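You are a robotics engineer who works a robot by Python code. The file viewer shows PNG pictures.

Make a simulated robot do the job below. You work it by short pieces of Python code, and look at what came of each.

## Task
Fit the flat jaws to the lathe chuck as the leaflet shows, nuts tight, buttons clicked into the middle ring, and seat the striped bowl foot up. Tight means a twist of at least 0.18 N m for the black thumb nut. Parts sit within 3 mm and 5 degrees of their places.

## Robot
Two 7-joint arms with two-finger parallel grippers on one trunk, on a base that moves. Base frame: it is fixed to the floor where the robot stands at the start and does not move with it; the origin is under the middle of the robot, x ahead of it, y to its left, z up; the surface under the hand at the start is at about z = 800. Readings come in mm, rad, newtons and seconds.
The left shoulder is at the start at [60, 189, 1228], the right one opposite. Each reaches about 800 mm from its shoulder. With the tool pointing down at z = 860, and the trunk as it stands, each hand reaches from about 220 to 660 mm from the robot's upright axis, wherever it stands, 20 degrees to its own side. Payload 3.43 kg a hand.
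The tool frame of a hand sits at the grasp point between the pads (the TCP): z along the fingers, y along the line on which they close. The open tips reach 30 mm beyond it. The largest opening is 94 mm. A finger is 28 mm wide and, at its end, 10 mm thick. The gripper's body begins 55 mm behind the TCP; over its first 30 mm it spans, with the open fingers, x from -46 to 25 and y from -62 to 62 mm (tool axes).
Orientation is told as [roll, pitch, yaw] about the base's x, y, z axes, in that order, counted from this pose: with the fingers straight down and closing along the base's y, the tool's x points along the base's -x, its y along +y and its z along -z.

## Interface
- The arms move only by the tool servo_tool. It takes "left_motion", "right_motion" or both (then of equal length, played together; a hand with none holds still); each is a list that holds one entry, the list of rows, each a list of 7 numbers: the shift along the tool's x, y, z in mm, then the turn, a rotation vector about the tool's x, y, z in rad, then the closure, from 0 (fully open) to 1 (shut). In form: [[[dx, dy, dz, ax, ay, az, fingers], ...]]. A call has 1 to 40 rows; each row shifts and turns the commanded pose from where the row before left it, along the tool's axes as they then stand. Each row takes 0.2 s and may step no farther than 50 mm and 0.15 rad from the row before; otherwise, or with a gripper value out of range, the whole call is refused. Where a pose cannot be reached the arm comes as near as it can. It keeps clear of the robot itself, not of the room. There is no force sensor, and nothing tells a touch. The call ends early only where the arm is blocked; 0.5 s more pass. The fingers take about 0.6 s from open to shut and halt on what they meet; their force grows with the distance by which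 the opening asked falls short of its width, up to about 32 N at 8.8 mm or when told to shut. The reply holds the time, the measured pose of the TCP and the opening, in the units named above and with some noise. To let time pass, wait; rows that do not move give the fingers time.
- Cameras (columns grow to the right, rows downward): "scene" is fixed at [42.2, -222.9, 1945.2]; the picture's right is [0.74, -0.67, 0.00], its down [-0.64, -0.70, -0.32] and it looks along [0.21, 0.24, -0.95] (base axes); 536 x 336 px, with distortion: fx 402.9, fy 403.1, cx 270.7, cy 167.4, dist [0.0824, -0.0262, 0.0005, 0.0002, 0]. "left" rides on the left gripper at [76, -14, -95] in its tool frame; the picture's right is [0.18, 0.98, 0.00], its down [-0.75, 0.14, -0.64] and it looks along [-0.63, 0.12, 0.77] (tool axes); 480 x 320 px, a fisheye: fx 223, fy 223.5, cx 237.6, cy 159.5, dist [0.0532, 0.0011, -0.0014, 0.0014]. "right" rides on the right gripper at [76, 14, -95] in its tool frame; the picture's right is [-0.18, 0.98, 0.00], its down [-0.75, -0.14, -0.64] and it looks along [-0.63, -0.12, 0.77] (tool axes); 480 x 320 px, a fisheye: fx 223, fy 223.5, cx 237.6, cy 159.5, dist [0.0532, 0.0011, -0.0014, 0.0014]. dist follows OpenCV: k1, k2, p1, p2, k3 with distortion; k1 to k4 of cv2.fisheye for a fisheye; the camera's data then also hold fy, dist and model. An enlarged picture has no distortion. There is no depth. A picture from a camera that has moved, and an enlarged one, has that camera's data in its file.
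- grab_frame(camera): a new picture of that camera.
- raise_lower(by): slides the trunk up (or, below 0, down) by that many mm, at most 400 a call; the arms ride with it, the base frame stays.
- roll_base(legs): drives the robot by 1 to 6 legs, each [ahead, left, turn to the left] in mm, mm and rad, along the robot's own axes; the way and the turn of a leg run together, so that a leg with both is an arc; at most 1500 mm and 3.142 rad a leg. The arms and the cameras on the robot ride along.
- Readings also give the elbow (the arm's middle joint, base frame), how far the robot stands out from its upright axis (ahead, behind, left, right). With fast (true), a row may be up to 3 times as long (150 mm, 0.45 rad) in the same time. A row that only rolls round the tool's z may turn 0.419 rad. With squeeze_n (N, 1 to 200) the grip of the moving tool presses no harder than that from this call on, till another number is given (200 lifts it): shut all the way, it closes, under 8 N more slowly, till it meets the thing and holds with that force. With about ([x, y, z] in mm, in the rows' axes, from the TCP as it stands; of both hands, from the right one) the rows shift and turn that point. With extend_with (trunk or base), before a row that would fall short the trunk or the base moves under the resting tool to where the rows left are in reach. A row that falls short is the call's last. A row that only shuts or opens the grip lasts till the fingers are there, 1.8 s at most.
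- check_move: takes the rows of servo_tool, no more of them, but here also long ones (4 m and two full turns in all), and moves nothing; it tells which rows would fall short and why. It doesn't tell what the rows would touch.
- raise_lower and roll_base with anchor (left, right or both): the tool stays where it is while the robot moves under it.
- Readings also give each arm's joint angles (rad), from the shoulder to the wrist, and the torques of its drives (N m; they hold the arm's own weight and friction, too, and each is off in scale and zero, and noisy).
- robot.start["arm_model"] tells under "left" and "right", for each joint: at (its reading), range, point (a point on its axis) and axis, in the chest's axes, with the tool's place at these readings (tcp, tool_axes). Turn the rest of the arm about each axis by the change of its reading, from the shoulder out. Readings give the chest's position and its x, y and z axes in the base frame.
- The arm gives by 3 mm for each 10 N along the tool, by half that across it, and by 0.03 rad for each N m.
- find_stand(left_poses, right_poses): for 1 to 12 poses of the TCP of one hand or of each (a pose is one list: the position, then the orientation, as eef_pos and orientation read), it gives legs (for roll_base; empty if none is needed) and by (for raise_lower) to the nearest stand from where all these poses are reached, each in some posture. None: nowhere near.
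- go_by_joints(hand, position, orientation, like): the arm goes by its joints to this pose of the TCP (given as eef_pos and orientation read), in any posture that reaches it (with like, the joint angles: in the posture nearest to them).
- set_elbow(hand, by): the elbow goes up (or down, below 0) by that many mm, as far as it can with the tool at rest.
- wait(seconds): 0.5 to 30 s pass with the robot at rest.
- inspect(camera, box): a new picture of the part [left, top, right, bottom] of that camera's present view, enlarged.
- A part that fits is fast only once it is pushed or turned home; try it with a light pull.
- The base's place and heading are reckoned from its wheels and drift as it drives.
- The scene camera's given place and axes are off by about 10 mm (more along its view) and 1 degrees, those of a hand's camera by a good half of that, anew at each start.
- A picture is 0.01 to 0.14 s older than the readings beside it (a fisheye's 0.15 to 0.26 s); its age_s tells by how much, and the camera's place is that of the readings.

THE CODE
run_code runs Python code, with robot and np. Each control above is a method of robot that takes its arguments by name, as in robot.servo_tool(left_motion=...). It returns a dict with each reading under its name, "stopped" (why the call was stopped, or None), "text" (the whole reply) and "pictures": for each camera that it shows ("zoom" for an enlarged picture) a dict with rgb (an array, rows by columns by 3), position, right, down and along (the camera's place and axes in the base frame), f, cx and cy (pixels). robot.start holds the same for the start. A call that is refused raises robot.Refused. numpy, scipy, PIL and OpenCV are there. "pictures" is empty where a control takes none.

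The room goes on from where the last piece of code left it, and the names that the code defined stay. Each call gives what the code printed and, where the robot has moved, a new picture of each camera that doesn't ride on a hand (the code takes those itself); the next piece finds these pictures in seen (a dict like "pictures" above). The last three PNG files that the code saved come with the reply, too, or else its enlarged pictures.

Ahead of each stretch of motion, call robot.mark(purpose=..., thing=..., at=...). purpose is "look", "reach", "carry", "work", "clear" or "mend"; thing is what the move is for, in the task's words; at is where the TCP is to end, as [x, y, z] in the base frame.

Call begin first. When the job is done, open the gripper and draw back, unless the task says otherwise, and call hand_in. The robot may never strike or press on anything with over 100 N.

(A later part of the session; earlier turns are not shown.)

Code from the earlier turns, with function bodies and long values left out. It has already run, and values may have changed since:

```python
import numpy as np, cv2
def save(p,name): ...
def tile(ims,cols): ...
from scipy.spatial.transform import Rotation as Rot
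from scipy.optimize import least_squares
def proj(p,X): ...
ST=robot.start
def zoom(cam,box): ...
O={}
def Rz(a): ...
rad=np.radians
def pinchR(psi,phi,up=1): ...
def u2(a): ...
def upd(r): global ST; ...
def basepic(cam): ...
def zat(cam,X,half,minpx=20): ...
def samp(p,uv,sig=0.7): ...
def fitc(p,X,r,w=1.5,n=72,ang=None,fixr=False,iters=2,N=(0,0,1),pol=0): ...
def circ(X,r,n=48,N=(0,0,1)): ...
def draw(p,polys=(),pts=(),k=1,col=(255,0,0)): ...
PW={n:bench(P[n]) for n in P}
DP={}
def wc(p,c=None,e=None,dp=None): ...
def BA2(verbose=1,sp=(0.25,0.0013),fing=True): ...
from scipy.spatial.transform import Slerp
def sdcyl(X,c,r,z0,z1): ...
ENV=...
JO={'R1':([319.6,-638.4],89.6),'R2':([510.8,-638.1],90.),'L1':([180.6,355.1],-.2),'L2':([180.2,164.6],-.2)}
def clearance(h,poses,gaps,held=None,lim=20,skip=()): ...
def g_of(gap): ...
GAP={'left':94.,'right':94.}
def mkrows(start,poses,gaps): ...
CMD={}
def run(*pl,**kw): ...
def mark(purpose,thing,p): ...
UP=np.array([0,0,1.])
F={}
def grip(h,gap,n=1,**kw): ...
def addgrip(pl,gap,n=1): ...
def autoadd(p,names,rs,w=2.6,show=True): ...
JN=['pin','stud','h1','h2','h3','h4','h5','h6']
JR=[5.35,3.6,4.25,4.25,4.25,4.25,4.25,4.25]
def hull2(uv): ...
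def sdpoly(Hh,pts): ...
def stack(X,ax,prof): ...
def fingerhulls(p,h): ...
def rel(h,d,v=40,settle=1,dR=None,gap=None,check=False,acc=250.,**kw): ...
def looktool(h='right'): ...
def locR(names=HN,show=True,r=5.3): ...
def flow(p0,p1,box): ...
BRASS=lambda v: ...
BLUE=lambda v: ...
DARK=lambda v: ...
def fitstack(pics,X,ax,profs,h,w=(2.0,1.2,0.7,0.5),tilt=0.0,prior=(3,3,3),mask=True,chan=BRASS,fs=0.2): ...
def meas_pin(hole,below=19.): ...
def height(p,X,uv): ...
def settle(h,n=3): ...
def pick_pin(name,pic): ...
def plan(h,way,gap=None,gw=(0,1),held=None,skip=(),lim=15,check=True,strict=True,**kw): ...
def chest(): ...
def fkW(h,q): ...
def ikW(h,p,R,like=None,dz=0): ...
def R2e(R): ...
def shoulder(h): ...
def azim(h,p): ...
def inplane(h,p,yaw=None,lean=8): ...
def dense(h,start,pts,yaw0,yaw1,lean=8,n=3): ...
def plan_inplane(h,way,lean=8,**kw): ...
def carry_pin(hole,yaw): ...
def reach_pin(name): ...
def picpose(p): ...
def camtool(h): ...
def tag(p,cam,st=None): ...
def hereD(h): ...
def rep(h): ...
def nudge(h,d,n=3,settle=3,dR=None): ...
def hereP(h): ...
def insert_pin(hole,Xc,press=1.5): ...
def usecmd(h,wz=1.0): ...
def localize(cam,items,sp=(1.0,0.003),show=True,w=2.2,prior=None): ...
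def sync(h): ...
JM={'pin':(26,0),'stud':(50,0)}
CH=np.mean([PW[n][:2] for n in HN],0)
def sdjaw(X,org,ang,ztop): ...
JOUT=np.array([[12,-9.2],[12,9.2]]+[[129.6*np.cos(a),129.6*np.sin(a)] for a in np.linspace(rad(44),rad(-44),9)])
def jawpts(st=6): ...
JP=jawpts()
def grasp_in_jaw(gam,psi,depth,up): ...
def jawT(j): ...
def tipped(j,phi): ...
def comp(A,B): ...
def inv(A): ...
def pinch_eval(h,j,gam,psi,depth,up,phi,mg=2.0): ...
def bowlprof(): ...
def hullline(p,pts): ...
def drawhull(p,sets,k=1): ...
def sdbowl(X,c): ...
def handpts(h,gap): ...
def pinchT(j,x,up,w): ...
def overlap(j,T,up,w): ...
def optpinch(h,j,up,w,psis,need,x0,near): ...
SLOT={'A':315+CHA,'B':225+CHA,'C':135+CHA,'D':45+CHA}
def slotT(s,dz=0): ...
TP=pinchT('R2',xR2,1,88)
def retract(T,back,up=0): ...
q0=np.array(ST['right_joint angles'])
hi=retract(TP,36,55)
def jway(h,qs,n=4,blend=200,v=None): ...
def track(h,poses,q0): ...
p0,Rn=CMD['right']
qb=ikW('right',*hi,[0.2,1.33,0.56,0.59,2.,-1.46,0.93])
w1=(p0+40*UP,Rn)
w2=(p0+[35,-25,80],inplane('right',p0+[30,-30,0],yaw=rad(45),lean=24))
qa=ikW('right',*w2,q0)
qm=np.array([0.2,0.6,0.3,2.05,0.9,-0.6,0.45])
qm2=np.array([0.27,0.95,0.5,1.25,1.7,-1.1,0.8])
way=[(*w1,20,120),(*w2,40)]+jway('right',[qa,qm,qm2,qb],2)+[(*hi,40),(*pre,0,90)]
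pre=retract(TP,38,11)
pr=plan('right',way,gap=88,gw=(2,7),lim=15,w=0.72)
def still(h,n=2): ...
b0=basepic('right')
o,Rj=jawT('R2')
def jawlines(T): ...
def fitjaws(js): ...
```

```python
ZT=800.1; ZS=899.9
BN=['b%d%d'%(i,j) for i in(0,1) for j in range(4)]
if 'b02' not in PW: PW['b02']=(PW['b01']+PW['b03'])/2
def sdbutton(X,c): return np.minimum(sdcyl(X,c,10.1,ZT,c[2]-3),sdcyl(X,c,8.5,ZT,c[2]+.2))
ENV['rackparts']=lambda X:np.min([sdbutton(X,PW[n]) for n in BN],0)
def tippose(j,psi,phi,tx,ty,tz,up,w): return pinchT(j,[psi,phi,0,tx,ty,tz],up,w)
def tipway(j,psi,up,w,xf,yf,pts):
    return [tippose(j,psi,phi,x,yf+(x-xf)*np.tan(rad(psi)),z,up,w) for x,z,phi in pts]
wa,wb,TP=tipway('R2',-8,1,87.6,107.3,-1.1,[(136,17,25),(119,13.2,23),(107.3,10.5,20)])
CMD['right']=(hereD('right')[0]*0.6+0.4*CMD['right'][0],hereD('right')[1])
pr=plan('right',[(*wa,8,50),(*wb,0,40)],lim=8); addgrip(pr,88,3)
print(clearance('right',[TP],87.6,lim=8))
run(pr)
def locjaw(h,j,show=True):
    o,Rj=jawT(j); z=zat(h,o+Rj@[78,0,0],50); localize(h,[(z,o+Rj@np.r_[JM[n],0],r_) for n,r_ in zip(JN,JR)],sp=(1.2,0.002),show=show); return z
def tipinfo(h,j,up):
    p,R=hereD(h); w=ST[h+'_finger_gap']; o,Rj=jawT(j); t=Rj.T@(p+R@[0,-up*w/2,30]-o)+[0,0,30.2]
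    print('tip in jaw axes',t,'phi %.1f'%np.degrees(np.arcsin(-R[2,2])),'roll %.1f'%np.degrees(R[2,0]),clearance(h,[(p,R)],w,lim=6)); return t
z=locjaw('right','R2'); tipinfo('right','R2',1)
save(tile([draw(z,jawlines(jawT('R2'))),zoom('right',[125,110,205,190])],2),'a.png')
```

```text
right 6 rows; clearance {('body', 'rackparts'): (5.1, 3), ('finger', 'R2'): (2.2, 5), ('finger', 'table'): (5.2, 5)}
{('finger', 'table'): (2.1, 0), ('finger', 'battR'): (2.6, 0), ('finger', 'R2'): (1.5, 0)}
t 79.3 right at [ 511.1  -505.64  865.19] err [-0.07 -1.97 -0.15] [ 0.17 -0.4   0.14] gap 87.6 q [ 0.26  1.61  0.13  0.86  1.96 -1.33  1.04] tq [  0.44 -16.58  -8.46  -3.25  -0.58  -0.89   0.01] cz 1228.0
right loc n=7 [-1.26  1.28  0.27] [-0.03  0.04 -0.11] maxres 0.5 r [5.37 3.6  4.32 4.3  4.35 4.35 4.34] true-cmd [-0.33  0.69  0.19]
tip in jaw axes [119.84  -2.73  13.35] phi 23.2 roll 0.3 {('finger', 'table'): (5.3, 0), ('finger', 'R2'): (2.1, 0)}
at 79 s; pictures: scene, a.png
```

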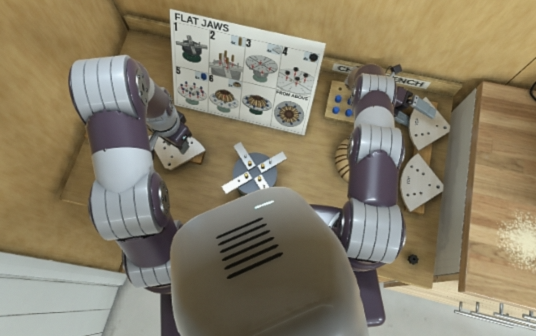

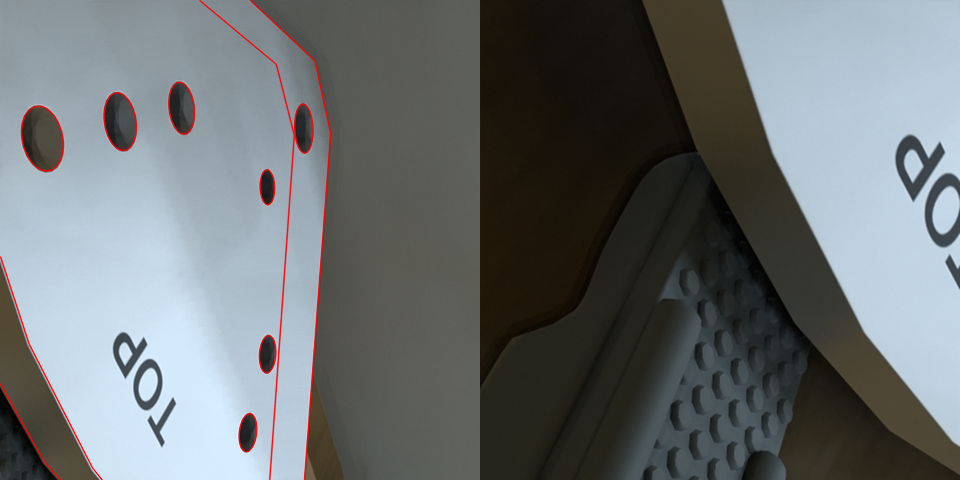

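```python
def pinch_close(h,j,TP,up,psi,w,phi=23,n=7,depth=None):
    o,Rj=jawT(j); ov=overlap(j,TP,up,w)[1]; depth=ov if depth is None else depth
    rimpt=Rj.T@(TP[0]+TP[1]@[0,-up*w/2,30-ov]-o); gam=np.degrees(np.arctan2(rimpt[1],rimpt[0]))
    g=grasp_in_jaw(gam,psi,depth,up); TC=comp(tipped(j,phi),g); poses=[];gaps=[]
    sl=Slerp([0,1],Rot.from_matrix([TP[1],TC[1]]))
    for t in np.linspace(0,1,n+1)[1:]: poses.append((TP[0]+(TC[0]-TP[0])*t,sl(t).as_matrix())); gaps.append(w+(11-w)*t)
    print('gam %.1f depth %.1f'%(gam,depth),'hand shift',TC[0]-TP[0],clearance(h,poses,gaps,lim=6,skip=(j,)))
    rows=mkrows(TP,poses,gaps)+[[0,0,0,0,0,0,1.]]*2
    return dict(h=h,rows=rows,end=TC,gap=0.),g
CMD['right']=(hereD('right')[0],CMD['right'][1])
pr=plan('right',[(*TP,0,30)],lim=6); addgrip(pr,88,1); run(pr)
z=locjaw('right','R2'); t=tipinfo('right','R2',1); tq0=np.array(ST['right_joint torques'])
pc,gR2=pinch_close('right','R2',TP,1,-8,87.6)
save(tile([draw(z,jawlines(jawT('R2'))),zoom('right',[125,110,205,190])],2),'a.png')
```

```text
right 4 rows; clearance {('finger', 'table'): (2.1, 3), ('finger', 'R2'): (1.5, 2), ('finger', 'battR'): (2.6, 3)}
t 80.5 right at [ 509.16 -516.13  861.8 ] err [-0.72 -3.44 -0.22] [ 0.07 -0.17 -0.  ] gap 87.6 q [ 0.27  1.67  0.11  0.81  1.93 -1.37  1.03] tq [  0.66 -16.17  -8.34  -3.71  -0.53  -0.9    0.07] cz 1228.0
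right loc n=7 [-1.91  1.04 -0.05] [ 0.    0.03 -0.05] maxres 0.2 r [5.37 3.62 4.29 4.29 4.35 4.34 4.34] true-cmd [-1.35  0.06 -0.17]
tip in jaw axes [107.43   0.13  10.31] phi 20.1 roll 0.1 {('finger', 'table'): (1.9, 0), ('finger', 'battR'): (2.7, 0), ('finger', 'R2'): (1.5, 0)}
gam -1.9 depth 24.3 hand shift [ 2.13  6.19 -5.05] {('finger', 'battR'): (1.4, 1)}
at 81 s; pictures: scene, a.png
```

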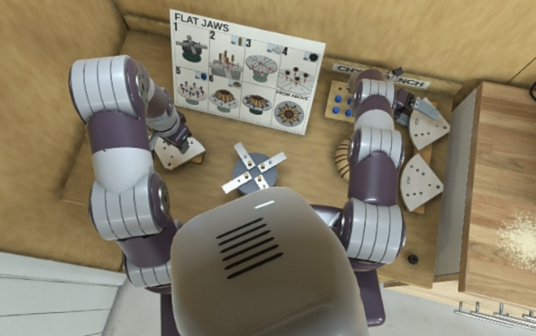

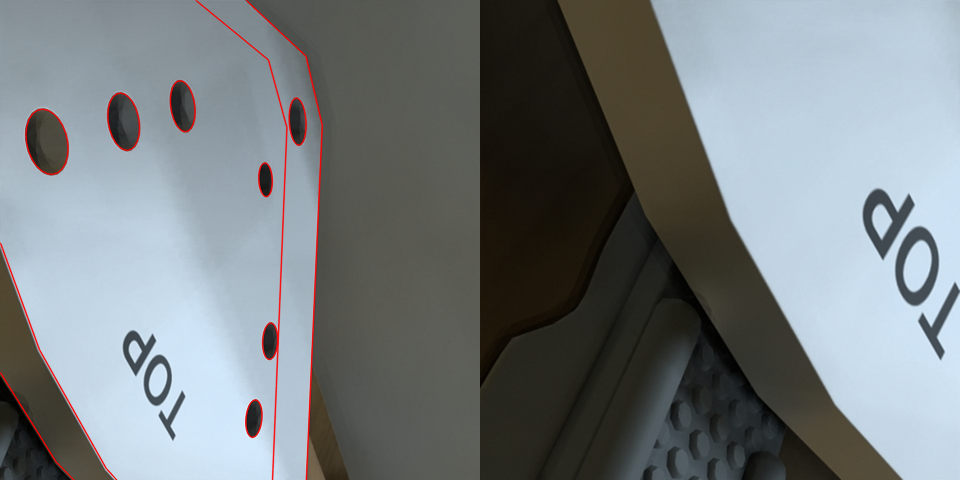

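```python
def pinch_close(h,j,TP,up,psi,w,phi=23,n=7,depth=None):
    o,Rj=jawT(j); ov=overlap(j,TP,up,w)[1]; depth=ov if depth is None else depth
    rimpt=Rj.T@(TP[0]+TP[1]@[0,-up*w/2,30-ov]-o); gam=np.degrees(np.arctan2(rimpt[1],rimpt[0]))
    g=grasp_in_jaw(gam,psi,depth,up); TC=comp(tipped(j,phi),g); poses=[];gaps=[]
    sl=Slerp([0,1],Rot.from_matrix([TP[1],TC[1]]))
    for t in np.linspace(0,1,n+1)[1:]:
        u=float(np.clip((t-0.2)/0.8,0,1)); poses.append((TP[0]+(TC[0]-TP[0])*u,sl(u).as_matrix())); gaps.append(w+(11-w)*t)
    print('gam %.1f depth %.1f'%(gam,depth),'hand shift',TC[0]-TP[0],clearance(h,poses,gaps,lim=6,skip=(j,)))
    rows=mkrows(TP,poses,gaps)+[[0,0,0,0,0,0,1.]]*2
    return dict(h=h,rows=rows,end=TC,gap=0.),g
pc,gR2=pinch_close('right','R2',TP,1,-8,87.6)
run(pc)
def heldT(h,g): return comp(hereD(h),inv(g))
Tj=heldT('right',gR2)
zs1=zat('scene',Tj[0]+Tj[1]@[75,0,0],75)
save(tile([draw(basepic('right'),jawlines(Tj),k=2),draw(zs1,jawlines(Tj)),draw(zoom('right',[190,0,290,190]),jawlines(Tj))],2),'a.png')
```

```text
gam -1.9 depth 24.3 hand shift [ 2.13  6.19 -5.05] {('finger', 'battR'): (-0.1, 1)}
t 83.1 right at [ 510.92 -508.99  855.91] err [-1.09 -2.49 -1.05] [-0.11 -0.2  -0.11] gap 9.7 q [ 0.27  1.68  0.1   0.81  1.97 -1.35  0.96] tq [  0.5  -16.81  -8.82  -4.29  -0.61  -1.04   0.04] cz 1228.0
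at 83 s; pictures: scene, a.png
```

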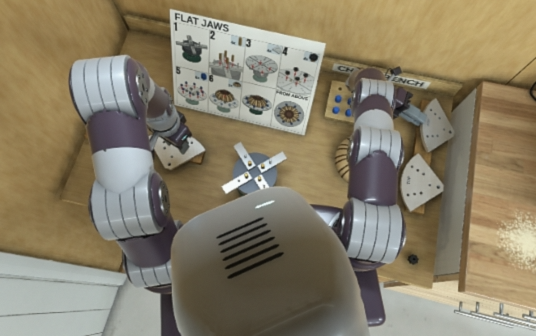

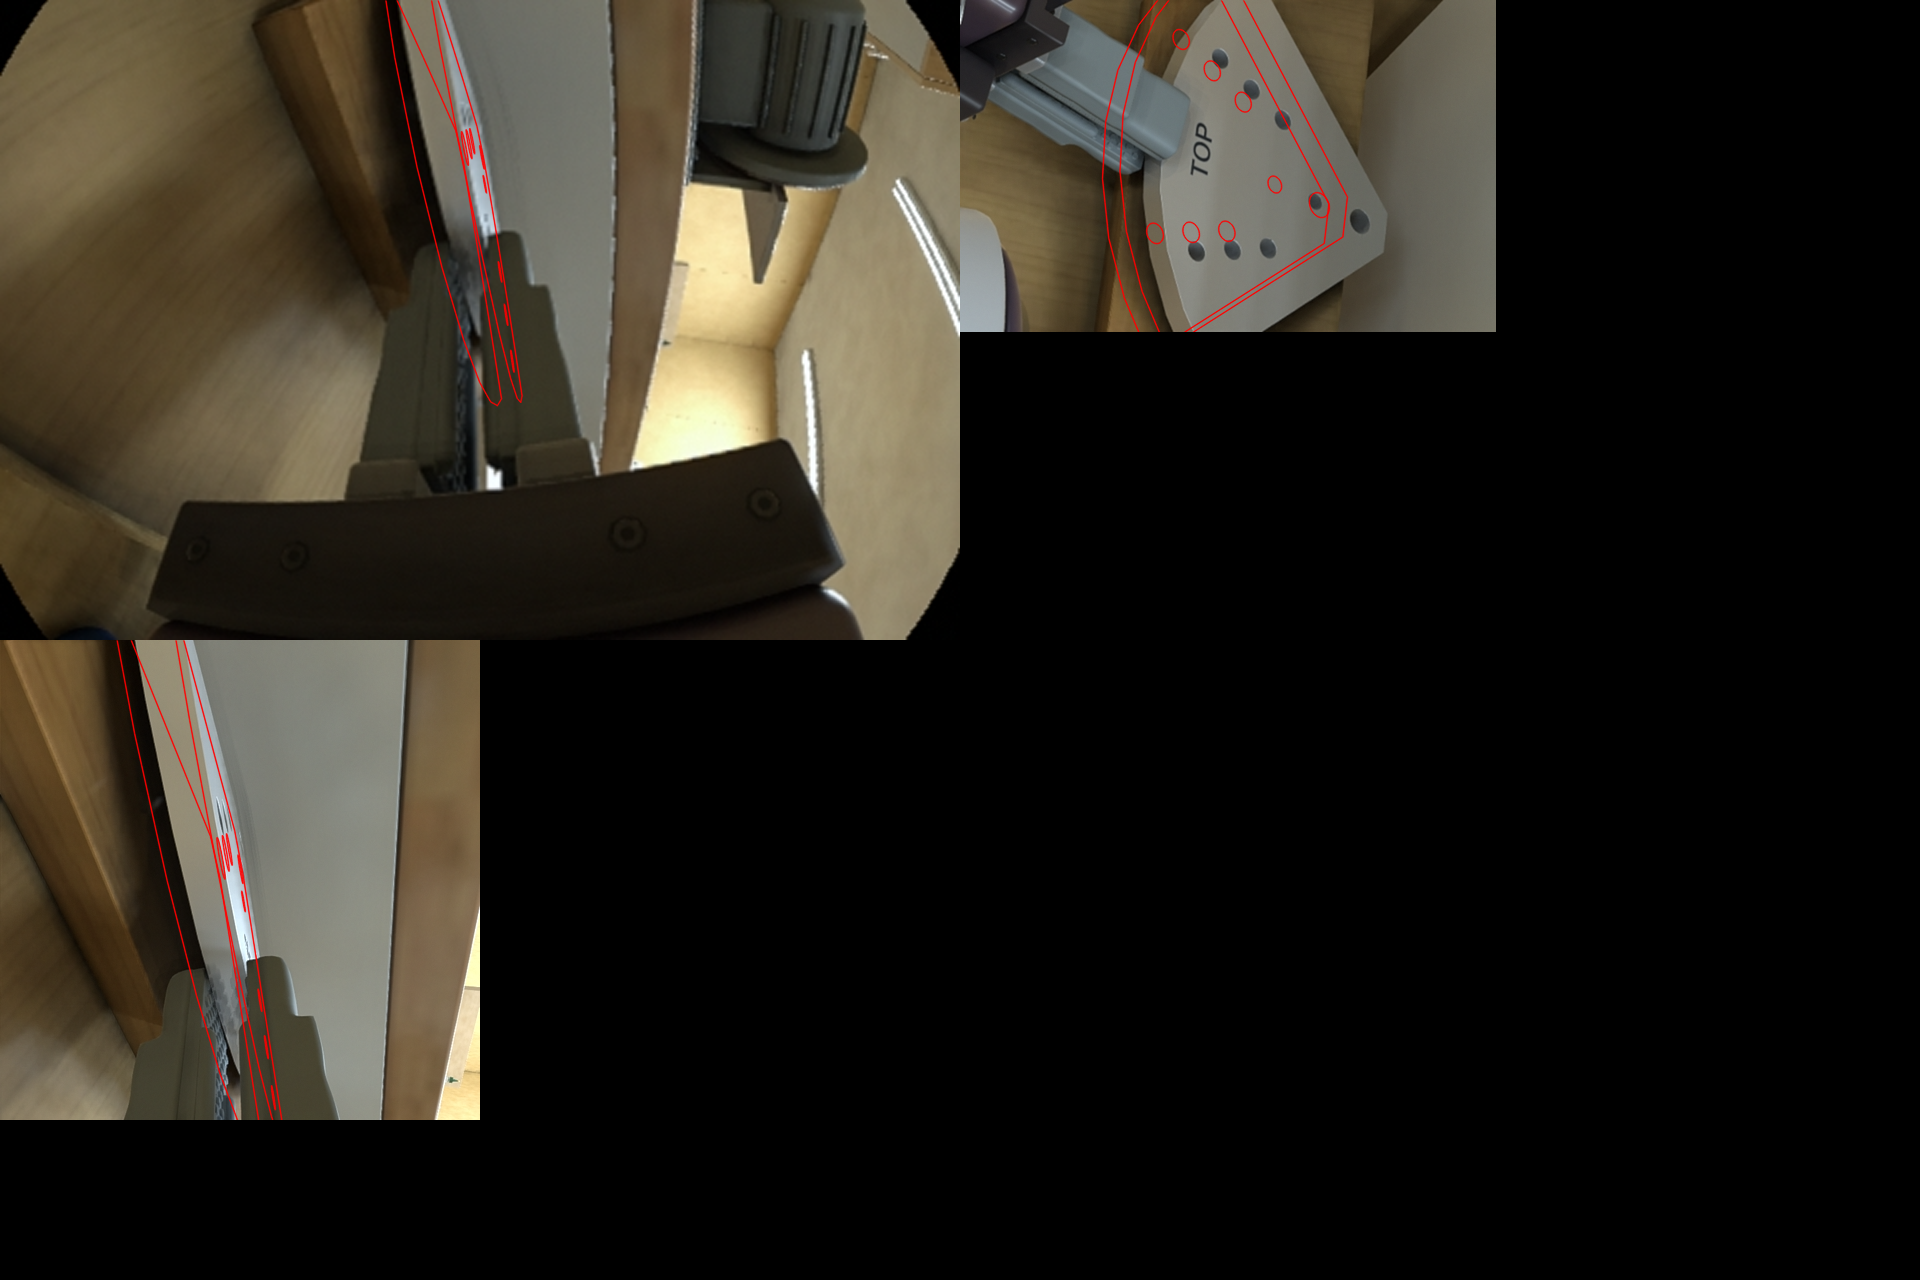

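```python
def fitjaw(pics,T,prior=(5,0.05),w=2.5,names=JN,show=True,rounds=3,extra=None):
    "pose of a jaw from its holes in the given pictures"
    T0=T; x=np.zeros(6); sg=np.r_[np.broadcast_to(prior[0],3),np.broadcast_to(prior[1],3)]; c0=np.array([75.,0,0])
    def model(x):
        y=x*sg; R=Rot.from_rotvec(y[3:]).as_matrix()@T0[1]; return T0[0]+T0[1]@c0+y[:3]-R@c0,R
    for rnd in range(rounds):
        o,R=model(x); obs=[]
        for p in pics:
            for n,r_ in zip(JN,JR):
                if n not in names: continue
                X=o+R@np.r_[JM[n],0]; uv=proj(wc(p),X)[0]
                if not(8<uv[0]<p['rgb'].shape[1]-8 and 8<uv[1]<p['rgb'].shape[0]-8): continue
                Xf,rr,rms,inl=fitc(p,X,r_,w if rnd==0 else 1.0,iters=3 if rnd==0 else 2,N=R[:,2])
                if inl>0.55 and abs(rr-r_)<0.3: obs.append((p,wc(p),n,proj(wc(p),Xf)[0]))
        def res(x):
            o,R=model(x); return np.concatenate([x]+([extra(o,R)] if extra else [])+[(proj(q,o+R@np.r_[JM[n],0])[0]-uv)/0.4 for p,q,n,uv in obs])
        s=least_squares(res,x,loss='soft_l1',f_scale=2); x=s.x
    if show: print('jaw fit n=%d'%len(obs),'maxres px %.2f'%(np.abs(s.fun[6:]).max()*0.4 if obs else -1),'sd',np.sqrt(np.diag(np.linalg.inv(s.jac.T@s.jac)))*sg*[1,1,1,57,57,57])
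    return model(x)
JM={n:np.array(v)*0.9965 for n,v in JM.items()}
T1=(Tj[0]+Tj[1]@[-19,0,0],Tj[1])
uvs={'pin':(1359,221),'stud':(1315,202),'h1':(1196,251),'h2':(1232,250),'h3':(1268,248),'h4':(1220,58),'h5':(1251,90),'h6':(1283,120)}
qz=wc(zs1)
def r_(x):
    R=Rot.from_rotvec(x[3:]).as_matrix()@T1[1]; return np.r_[np.concatenate([proj(qz,T1[0]+x[:3]+R@np.r_[JM[n],0])[0]-[u-960,v] for n,(u,v) in uvs.items()]),x[:3]/[10,10,3],x[3:]/.05]
s_=least_squares(r_,np.zeros(6)); T1=(T1[0]+s_.x[:3],Rot.from_rotvec(s_.x[3:]).as_matrix()@T1[1])
hp,hR=hereD('right')
def inpads(o,R): 
    t=R.T@(hp+hR@[0,0,28]-o); return np.array([(t[2]+5)/0.7])
T1=fitjaw([zs1],T1,extra=inpads)
print(T1[0],np.degrees(Rot.from_matrix(T1[1]).as_euler('ZYX')))
g=comp(inv(T1),(hp,hR)); print('tip corners in jaw axes',[(g[0]+g[1]@[x,0,30]) for x in(-14,0,14)], 'axis tilt',np.degrees(np.arcsin(g[1][2])))
print('jaw tip',T1[0]+T1[1]@[12,0,-10],'COM',T1[0]+T1[1]@[79,0,-5], 'batten edge in jaw axes',T1[1].T@(np.array([507,-580,820.3])-T1[0]))
zs2=zat('scene',T1[0]+T1[1]@[75,0,0],110)
save(tile([draw(zs1,jawlines(T1),k=2),draw(zs2,k=2),draw(zoom('right',[200,70,280,180]),jawlines(T1),k=1),draw(zoom('right',[170,0,280,110]),jawlines(T1),k=1)],2),'a.png')
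```

```text
jaw fit n=8 maxres px 0.15 sd [0.43 0.28 0.8  0.17 0.18 0.09]
[ 505.68 -654.6   801.57] [ 89.95 -22.04   0.05]
tip corners in jaw axes [array([127.9 ,  12.67,  -4.97]), array([125.92,  -1.19,  -4.92]), array([123.93, -15.05,  -4.87])] axis tilt [ 0.2  89.09 -0.88]
jaw tip [ 505.68 -639.72  796.8 ] COM [ 505.74 -579.5   826.58] batten edge in jaw axes [ 76.18  -1.26 -10.63]
at 83 s; pictures: none, as the robot has not moved
```

```python
del r_
Th=(hp,hR); CMD['right']=Th
o,Rj=jawT('R2'); piv=o+Rj@np.array([53.,0,-10]); ey=Rj[:,1]
tipc=lambda T:T[0]+T[1]@[0,0,28]
T_a=(hp+35*T1[1][:,0],hR)
def turn_about(T,pt,axis,deg):
    D=Rot.from_rotvec(axis*rad(deg)).as_matrix(); return pt+D@(T[0]-pt),D@T[1]
T_b=turn_about(T_a,piv,ey,6.0); T_b=turn_about(T_b,tipc(T_b),ey,-7.7)
print(np.degrees(np.arcsin(-T_b[1][2,2])),Rj.T@(tipc(T_b)-o)+[0,0,30.2])
pr=plan('right',[(*T_a,0,25),(*T_b,0,20)],lim=12,skip=('R2',),w=0.15)
```

```text
24.361297827741147 [134.82  -0.3   49.67]
right 19 rows; clearance {('body', 'rackparts'): (2.3, 18)}
at 83 s; pictures: scene
```

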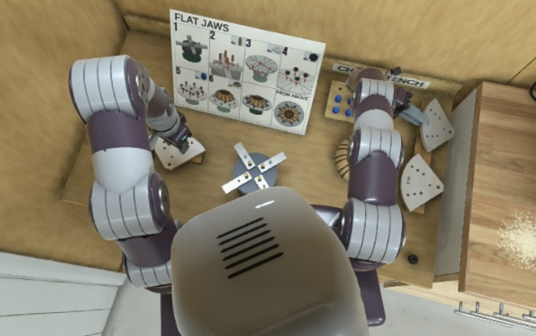

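```python
pr=plan('right',[(*T_a,0,25)],lim=12,skip=('R2',)); addgrip(pr,0,1)
mark('mend','flat jaw',T_b[0]); run(pr)
gS=comp(inv(T1),Th)
T2=comp(hereP('right'),inv(gS)); zs1=zat('scene',T2[0]+T2[1]@[75,0,0],75); hp,hR=hereP('right')
T2=fitjaw([zs1],T2,extra=inpads)
print(T2[0],np.degrees(Rot.from_matrix(T2[1]).as_euler('ZYX')))
g=comp(inv(T2),(hp,hR)); print('tip corners in jaw axes',[(g[0]+g[1]@[x,0,30]) for x in(-14,0,14)], 'axis tilt',np.degrees(np.arcsin(g[1][2])))
print('batten edge in jaw axes',T2[1].T@(np.array([507,-580,820.3])-T2[0]))
save(tile([draw(zs1,jawlines(T2)),zoom('right',[195,95,275,175])],2),'a.png')
```

```text
right 8 rows; clearance {('body', 'rackparts'): (8.5, 2)}
t 85.0 right at [ 512.11 -475.77  870.3 ] err [0.85 0.47 1.34] [0.13 0.08 0.17] gap 9.7 q [ 0.2   1.63  0.11  0.84  2.02 -1.38  0.96] tq [  0.14 -17.13  -9.12  -3.85  -0.62  -1.1    0.08] cz 1228.0
jaw fit n=8 maxres px 0.21 sd [0.44 0.26 0.8  0.17 0.18 0.09]
[ 506.4  -620.82  814.85] [ 90.11 -22.63   0.05]
tip corners in jaw axes [array([127.5 ,  12.13,  -4.89]), array([125.51,  -1.73,  -4.84]), array([123.52, -15.59,  -4.79])] axis tilt [ 0.19 89.54 -0.42]
batten edge in jaw axes [ 39.77  -0.68 -10.67]
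at 85 s; pictures: scene, a.png
```

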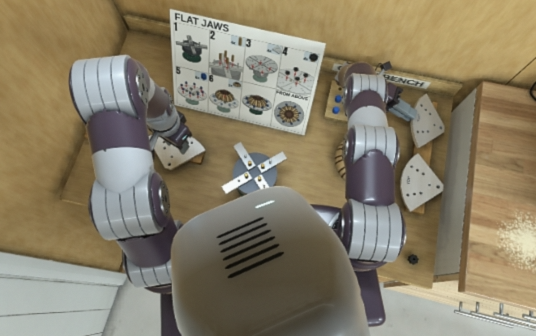

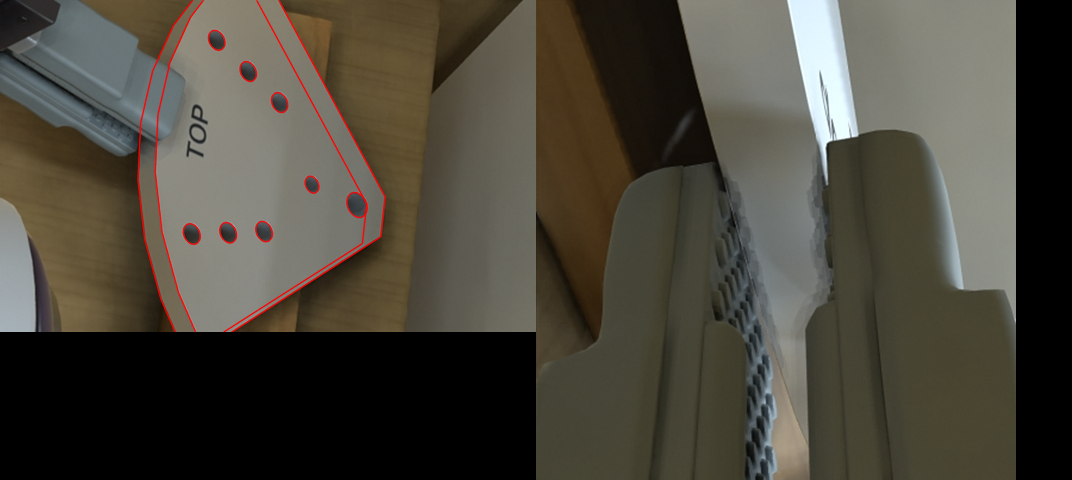

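```python
Th=(hp*0.5+0.5*CMD['right'][0],hR); CMD['right']=Th
T_b=turn_about(Th,piv,ey,6.3); T_b=turn_about(T_b,tipc(T_b),ey,-8.0)
tb=Rj.T@(T_b[0]+T_b[1]@[0,-4.85,30]-o)+[0,0,30.2]; print('tip',tb,np.degrees(np.arcsin(-T_b[1][2,2])))
pr=plan('right',[(*T_b,0,25)],lim=12,skip=('R2',),w=0.2)
tipW=o+Rj@np.array([tb[0]-4,tb[1]+0.5,14.5-30.2]); T_c=(tipW-T_b[1]@[0,-44,30],T_b[1])
poses=[(T_b[0]+(T_c[0]-T_b[0])*t,T_b[1]) for t in(0.3,0.67,1)]; gaps=[36,62,88]
print(T_c[0]-T_b[0],clearance('right',poses,gaps,lim=10,skip=('R2',)))
pr['rows']+=mkrows(T_b,poses,gaps); pr['end']=T_c; addgrip(pr,88,2)
print(robot.check_move(right_motion=[pr['rows']])['text'])
run(pr)
zs1=zat('scene',o+Rj@[82,0,0],75); zr1=zat('right',o+Rj@[82,0,0],50)
save(tile([draw(zs1,jawlines(jawT('R2'))),draw(zr1,jawlines(jawT('R2'))),zoom('right',[125,110,205,190])],2),'a.png')
```

```text
tip [135.51  -0.52  44.59] 24.47725218783159
right 7 rows; clearance {('body', 'rackparts'): (2.6, 6)}
[ -0.62 -20.37   5.47] {('body', 'rackparts'): (4.5, 2), ('finger', 'table'): (6.1, 2), ('finger', 'rack'): (9.6, 2), ('body', 'rack'): (9.1, 2)}
every row is in reach
t 87.5 right at [ 511.65 -492.93  869.21] err [0.57 0.04 2.21] [0.2  0.17 0.01] gap 88.3 q [ 0.24  1.59  0.13  0.87  2.01 -1.33  0.96] tq [  0.43 -15.8   -8.53  -4.11  -0.5   -1.01   0.  ] cz 1228.0
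at 88 s; pictures: scene, a.png
```

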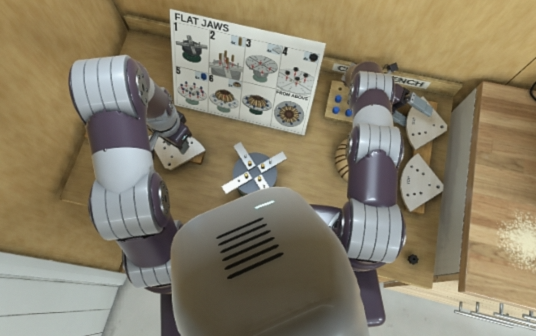

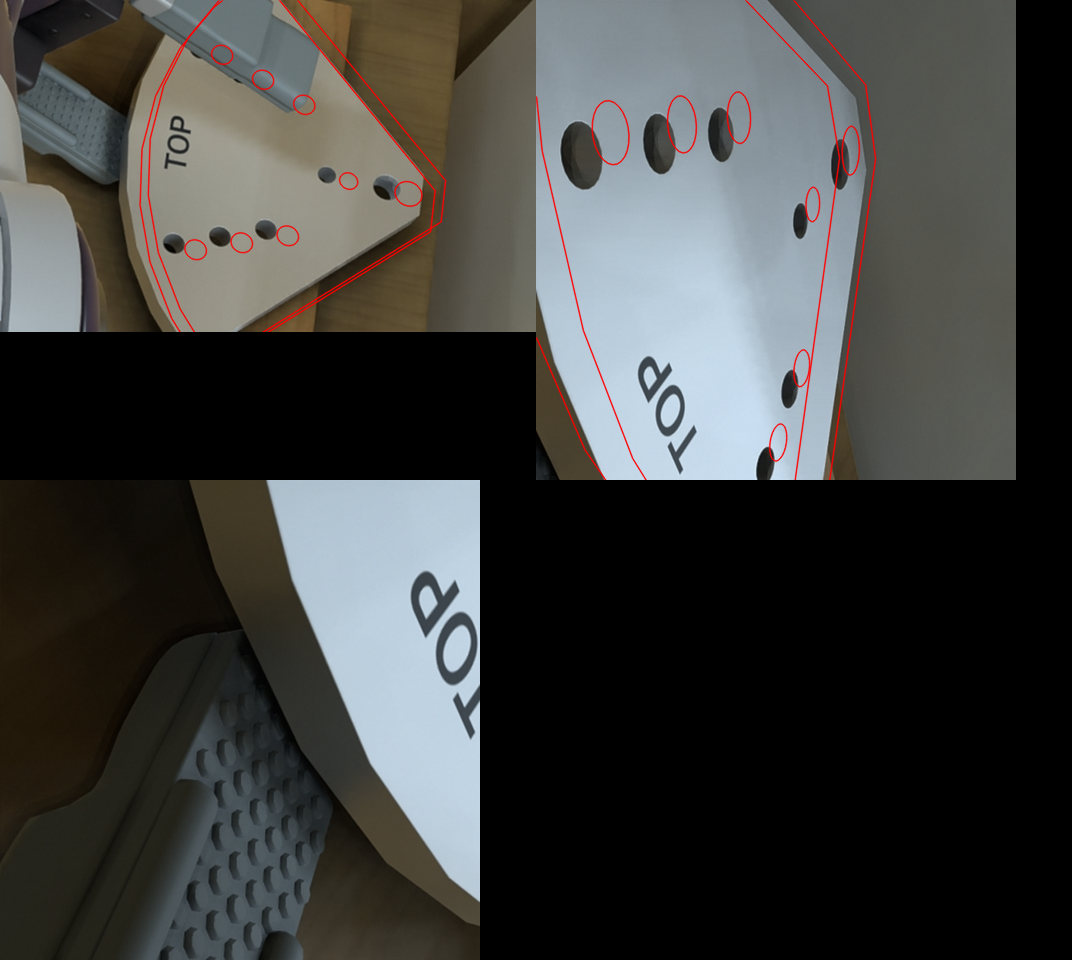

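```python
Tf=(o+Rj@[8.5,0,0],Rj); Tf=fitjaw([zs1],Tf,prior=((3,3,0.05),(1e-4,1e-4,0.05)),names=['pin','stud','h1','h2','h3']); print(Tf[0],np.degrees(Rot.from_matrix(Tf[1]).as_euler('ZYX')))
JO['R2']=(Tf[0][:2],np.degrees(Rot.from_matrix(Tf[1]).as_euler('ZYX')[0]))
z=locjaw('right','R2'); t=tipinfo('right','R2',1)
xR2=[-8,21,0,107.9,0,10.4]; TP=pinchT('R2',xR2,1,78); print(overlap('R2',TP,1,78),clearance('right',[TP],78,lim=10))
```

```text
jaw fit n=5 maxres px 0.10 sd [0.08 0.09 0.05 0.01 0.01 0.12]
[ 507.22 -624.29  830.3 ] [89.87 -0.    0.  ]
right loc n=7 [-1.4   0.55  0.28] [-0.05 -0.01 -0.02] maxres 0.4 r [5.36 3.59 4.27 4.3  4.33 4.34 4.33] true-cmd [-0.51  1.28  1.5 ]
tip in jaw axes [124.23   1.2   15.85] phi 24.6 roll -3.4 {('finger', 'R2'): (1.4, 0), ('body', 'rackparts'): (4.6, 0)}
[np.float64(21.58325013433136), np.float64(23.84193457440228), np.float64(24.65356543432367)] {('finger', 'table'): (2.3, 0), ('finger', 'R2'): (1.6, 0), ('body', 'rack'): (6.0, 0), ('body', 'rackparts'): (4.6, 0)}
at 88 s; pictures: 347_zoom.png
```

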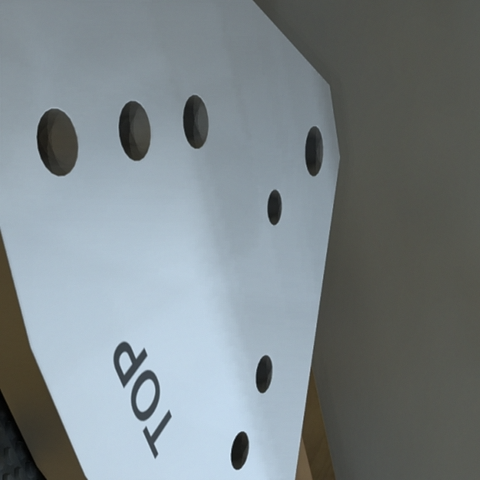

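```python
CMD['right']=hereD('right')
Ta=pinchT('R2',[-8,23.5,0,120.5,0.8,13.8],1,78); 
TP=max((pinchT('R2',[-8,21,s_*1.5,108.2,0,10.6],1,78) for s_ in(1,-1)),key=lambda T:-T[1][2,0]); print(np.degrees(TP[1][2,0]))
pr=plan('right',[(*Ta,2,14),(*TP,0,25)],gap=78,gw=(0,0.9),lim=6); addgrip(pr,78,2); run(pr)
z=locjaw('right','R2'); t=tipinfo('right','R2',1)
save(tile([draw(z,jawlines(jawT('R2'))),zoom('right',[135,110,215,190])],2),'a.png')
```

```text
-1.4002106787435444
right 12 rows; clearance {('finger', 'R2'): (0.9, 0), ('body', 'rackparts'): (4.5, 1), ('finger', 'table'): (2.2, 11)}
t 90.4 right at [ 512.81 -503.99  857.51] err [ 2.35 -1.66 -0.34] [-0.08 -0.48  0.05] gap 78.1 q [ 0.25  1.69  0.1   0.78  1.96 -1.38  0.99] tq [  0.26 -15.53  -8.57  -3.89  -0.52  -0.84   0.  ] cz 1228.0
right loc n=7 [-0.89  0.32 -0.45] [ 0.02  0.01 -0.09] maxres 0.4 r [5.37 3.58 4.27 4.26 4.33 4.33 4.31] true-cmd [ 0.75 -0.13 -0.63]
tip in jaw axes [108.03  -1.14   9.91] phi 21.0 roll -0.9 {('finger', 'table'): (1.7, 0), ('finger', 'R2'): (2.1, 0), ('body', 'rack'): (5.8, 0), ('body', 'rackparts'): (4.7, 0)}
at 90 s; pictures: scene, a.png
```

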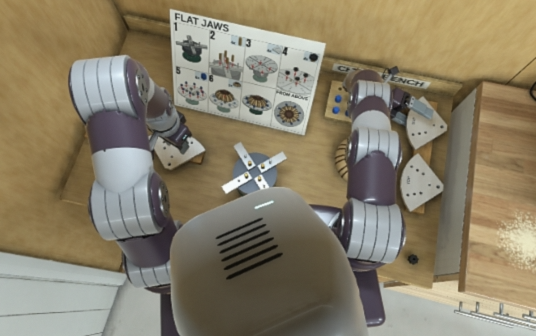

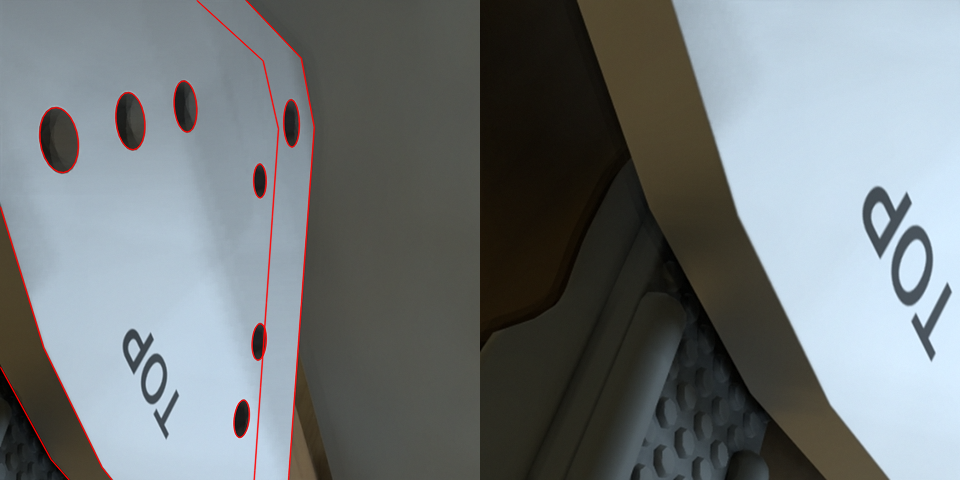

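```python
CMD['right']=hereD('right')
grip('right',0,1)
def findjaw(pic,T,sx=(-26,6),sy=(-5,5)):
    "coarse search along the jaw's own axes for the dark holes"
    q=wc(pic); best=None; a=np.linspace(0,2*np.pi,10,endpoint=False); ring=np.stack([np.cos(a),np.sin(a),0*a],1)
    Hc=np.array([np.r_[JM[n],0] for n in JN]); rr=np.array(JR)[:,None,None]
    inn=(Hc[:,None]+0.55*rr*ring).reshape(-1,3); out=(Hc[:,None]+(rr+2)*ring).reshape(-1,3)
    for dx in np.arange(sx[0],sx[1]+.1,1.):
        for dy in np.arange(sy[0],sy[1]+.1,1.):
            o_=T[0]+T[1]@[dx,dy,0]; sc=np.nanmean(samp(pic,proj(q,out@T[1].T+o_)))-np.nanmean(samp(pic,proj(q,inn@T[1].T+o_)))
            if best is None or sc>best[0]: best=(sc,o_,dx,dy)
    print('coarse',best[0].round(1),best[2:]); return best[1],T[1]
def held_by_scene(h,g,cam='scene',search=True):
    global hp,hR
    hp,hR=hereP(h); T=comp((hp,hR),inv(g)); z=zat(cam,T[0]+T[1]@[70,0,0],75)
    if search: T=findjaw(z,T)
    T=fitjaw([z],T,extra=inpads); g=comp(inv(T),(hp,hR))
    print('jaw',T[0],np.degrees(Rot.from_matrix(T[1]).as_euler('ZYX')),'tip',g[0]+g[1]@[0,0,30],'axis tilt',np.degrees(np.arcsin(g[1][2])))
    return T,g,z
T2,gR2,zs1=held_by_scene('right',grasp_in_jaw(-2,-8,23.5,1))
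save(tile([draw(zs1,jawlines(T2)),zoom('right',[195,95,275,175])],2),'a.png')
```

```text
t 91.2 right at [ 512.04 -504.7   856.15] err [ 0.83 -2.22 -1.07] [ 0.09  0.34 -0.  ] gap 9.9 q [ 0.25  1.7   0.1   0.78  1.96 -1.38  0.99] tq [  0.54 -16.54  -9.21  -4.2   -0.67  -1.11   0.06] cz 1228.0
coarse 65.7 (np.float64(-4.0), np.float64(1.0))
jaw fit n=8 maxres px 0.13 sd [0.42 0.26 0.77 0.17 0.19 0.09]
jaw [ 507.88 -637.71  810.83] [ 91.15 -20.7   -1.74] tip [110.68  -2.18  -4.97] axis tilt [ 0.19 89.62 -0.32]
at 91 s; pictures: scene, a.png
```

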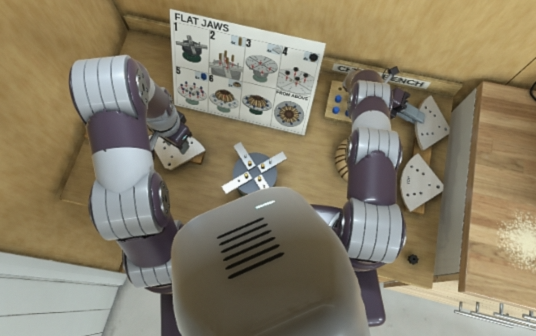

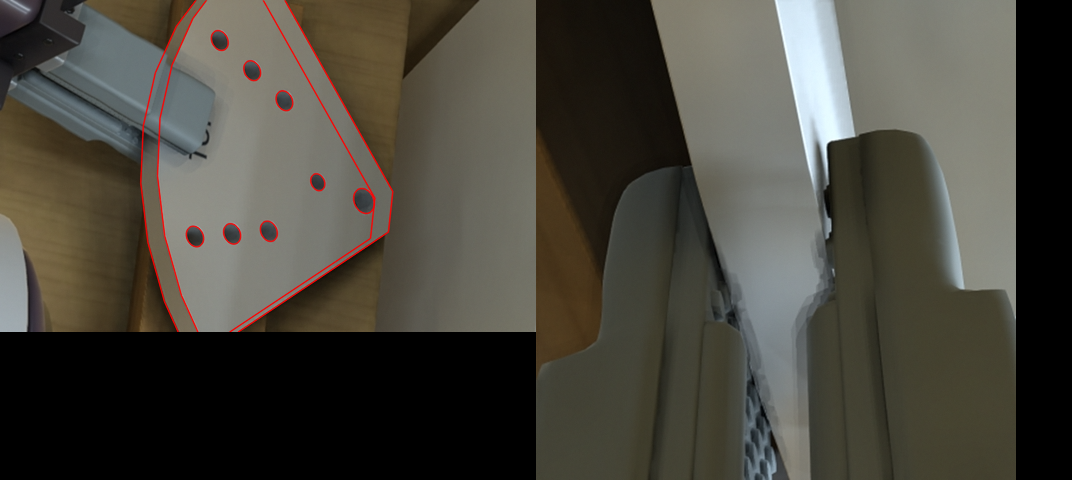

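```python
def heldpts(g): Ti=inv(g); return JP@Ti[1].T+Ti[0]
def wristpose(xy,z,head,up=1,phi=0):
    R=pinchR(rad(head+180),rad(phi),up); return np.r_[xy,z]+205*R[:,2],R
p0,Rn=CMD['right']
Tl=wristpose([500,-310],945,-93,1)
ENV.pop('R2')
pr=plan('right',[(p0+[0,6,35],Rn,25,70),(*Tl,0,120)],held=heldpts(gR2),lim=15,w=0.5); addgrip(pr,0,2)
mark('carry','flat jaw',comp(slotT('A'),gR2)[0]); run(pr)
T2,g2,zs1=held_by_scene('right',gR2,search=False)
save(tile([draw(zs1,jawlines(T2)),zoom('right',[195,95,275,175]),draw(zoom('right',[170,0,280,130]),jawlines(T2))],2),'a.png')
```

```text
right 10 rows; clearance {('body', 'rackparts'): (12.2, 0), ('held', 'battR'): (8.2, 0), ('held', 'R1'): (13.9, 0)}
t 93.7 right at [ 490.52 -517.24  943.58] err [ 1.25 -2.52 -1.42] [ 0.11 -0.04  0.15] gap 9.8 q [ 0.24  1.48  0.25  1.03  1.71 -1.62  1.2 ] tq [  0.63 -16.81  -8.94  -3.71  -0.79  -1.97   0.07] cz 1228.0
jaw fit n=8 maxres px 0.13 sd [0.38 0.25 0.66 0.23 0.2  0.11]
jaw [ 498.9  -657.97  947.72] [95.74 -0.44  0.14] tip [111.17  -1.27  -5.04] axis tilt [ 0.24 89.62  0.29]
at 94 s; pictures: scene, a.png
```

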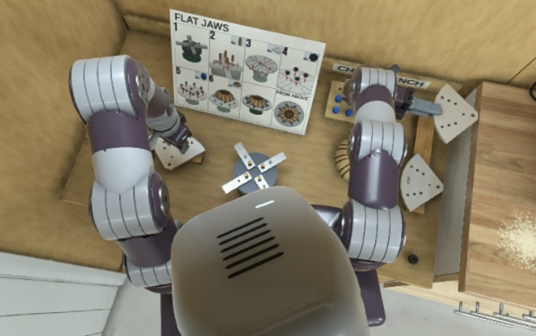

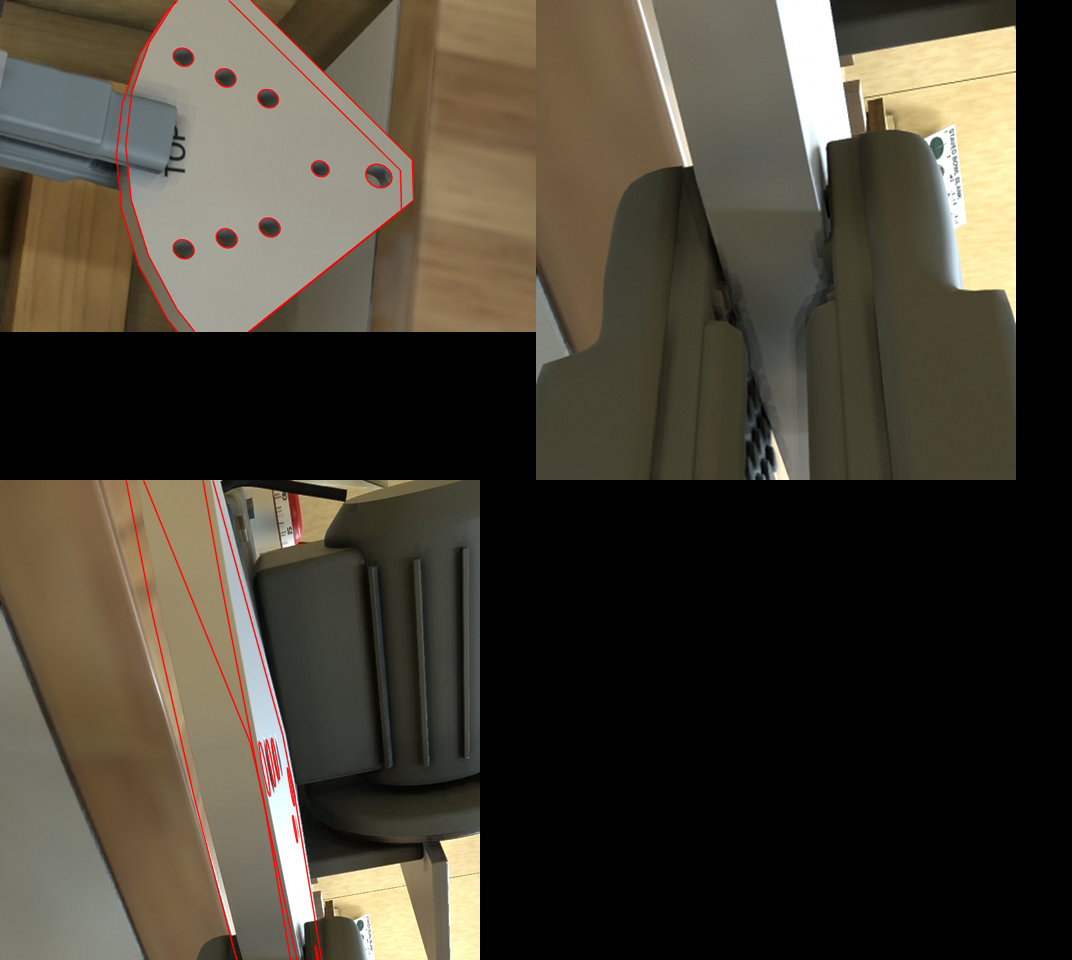

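```python
from scipy.interpolate import PchipInterpolator
def swing(pts,up=1,step=12):
    "pts: heading, wrist x, y, z; returns dense waypoints without the ends"
    A_=np.array(pts,float); sg=np.sign(A_[-1,0]-A_[0,0]); f=PchipInterpolator(sg*A_[:,0],A_[:,1:]); hs=np.linspace(A_[0,0],A_[-1,0],int(abs(A_[-1,0]-A_[0,0])/step)+2)[1:-1]
    return [(*wristpose(f(sg*h_)[:2],f(sg*h_)[2],h_,up),200) for h_ in hs]
def wristof(T): w=T[0]-205*T[1][:,2]; return [np.degrees(np.arctan2(T[1][1,2],T[1][0,2])),*w]
gR2=(0.5*(g2[0]+gR2[0]),Rot.from_matrix([g2[1],gR2[1],g2[1]]).mean().as_matrix())
TA=comp(slotT('A',32),gR2); print(wristof(CMD['right']),wristof(TA))
hA_=wristof(TA)
way=swing([wristof(CMD['right']),(-45,370,-320,960),(0,255,-385,965),(45,225,-435,965),(88,325,-425,960),(hA_[0],hA_[1],hA_[2],hA_[3]+8)])+[(TA[0]+8*UP,TA[1],15),(*TA,0,50)]
pr=plan('right',way,held=heldpts(gR2),lim=40,w=0.72,v=240,strict=False)
print(track('right',pr['poses'],ST['right_joint angles'])[::3])
print('left hand',hereP('left')[0])
```

```text
[np.float64(-93.0), np.float64(500.0), np.float64(-309.99999999999994), np.float64(945.0)] [np.float64(126.0873010553424), np.float64(434.6415377027608), np.float64(-361.6743405973502), np.float64(936.5892870096719)]
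right 30 rows; clearance {('held', 'counter'): (37.2, 0), ('held', 'leaflet'): (12.5, 16), ('held', 'studs'): (8.5, 29), ('wrist', 'bowl'): (34.4, 26), ('held', 'pins'): (13.5, 29), ('finger', 'chuck'): (24.9, 29), ('held', 'chuck'): (31.3, 29)}
[[ 0.23  1.43  0.35  0.98  1.69 -1.62  1.19]
 [ 0.22  1.2   0.63  1.1   1.37 -1.53  1.37]
 [ 0.22  1.06  0.79  1.3   0.94 -1.57  1.57]
 [ 0.3   0.94  0.97  1.44  0.44 -1.76  1.66]
 [ 0.5   0.9   1.09  1.5  -0.2  -1.92  1.5 ]
 [ 0.7   0.83  1.21  1.45 -0.85 -1.81  1.31]
 [ 0.77  0.86  1.17  1.47 -1.33 -1.66  1.23]
 [ 0.65  0.86  1.13  1.33 -1.62 -1.56  1.39]
 [ 0.53  0.93  1.06  1.11 -1.93 -1.58  1.6 ]
 [ 0.38  1.07  0.98  0.85 -2.15 -1.71  1.77]]
left hand [225.76 114.74 990.48]
at 94 s; pictures: scene
```

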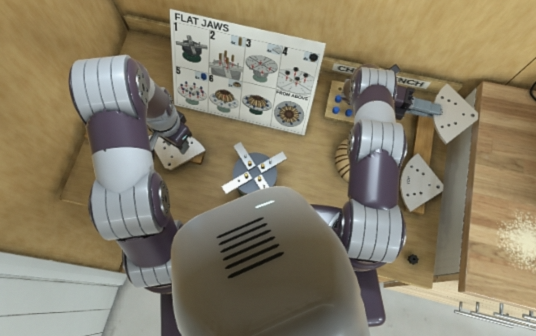

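```python
way=swing([wristof(CMD['right']),(-45,370,-330,960),(0,255,-415,970),(45,225,-455,975),(88,325,-430,962),(hA_[0],hA_[1],hA_[2],hA_[3]+8)])+[(TA[0]+8*UP,TA[1],15),(*TA,0,50)]
pr=plan('right',way,held=heldpts(gR2),lim=32,w=0.72,v=240); addgrip(pr,0,3)
assert ('held','leaflet') not in clearance('right',pr['poses'],10,heldpts(gR2),lim=22)
run(pr); still('right')
Tj=comp(hereP('right'),inv(gR2))
zl=zat('left',Tj[0]+Tj[1]@[55,0,-10],55); zs1=zat('scene',Tj[0]+Tj[1]@[50,0,-10],70); zr1=zat('right',Tj[0]+Tj[1]@[38,0,-18],24)
def chucklines():
    L=[]
    for s_ in'ABCD':
        u=u2(rad(SLOT[s_])); c=np.r_[CH,ZS]; L+=[circ(c+25.9*u+18.3*UP,4,20),circ(c+49.9*u+23.3*UP,2,16)]
    return L
save(tile([draw(z,jawlines(Tj)+chucklines()) for z in(zl,zs1,zr1)],2),'a.png')
```

```text
right 30 rows; clearance {('held', 'leaflet'): (26.7, 17), ('held', 'studs'): (8.5, 29), ('held', 'pins'): (13.5, 29), ('finger', 'chuck'): (24.9, 29), ('held', 'chuck'): (31.3, 29)}
t 100.5 right at [ 314.47 -198.45  937.14] err [ 0.57 -2.44  0.24] [ 0.11 -0.1   0.19] gap 9.8 q [ 0.36  1.25  0.63  1.08 -2.21 -1.68  1.72] tq [  0.47 -13.79  -6.59  -1.45   0.3   -2.11   0.04] cz 1228.4
t 100.9 right at [ 314.49 -198.41  937.26] err [ 0.6  -2.4   0.36] [ 0.13 -0.1   0.19] gap 9.8 q [ 0.36  1.25  0.63  1.08 -2.21 -1.68  1.72] tq [  0.6  -14.37  -6.42  -1.14   0.31  -2.06   0.02] cz 1228.4
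at 101 s; pictures: scene, a.png
```

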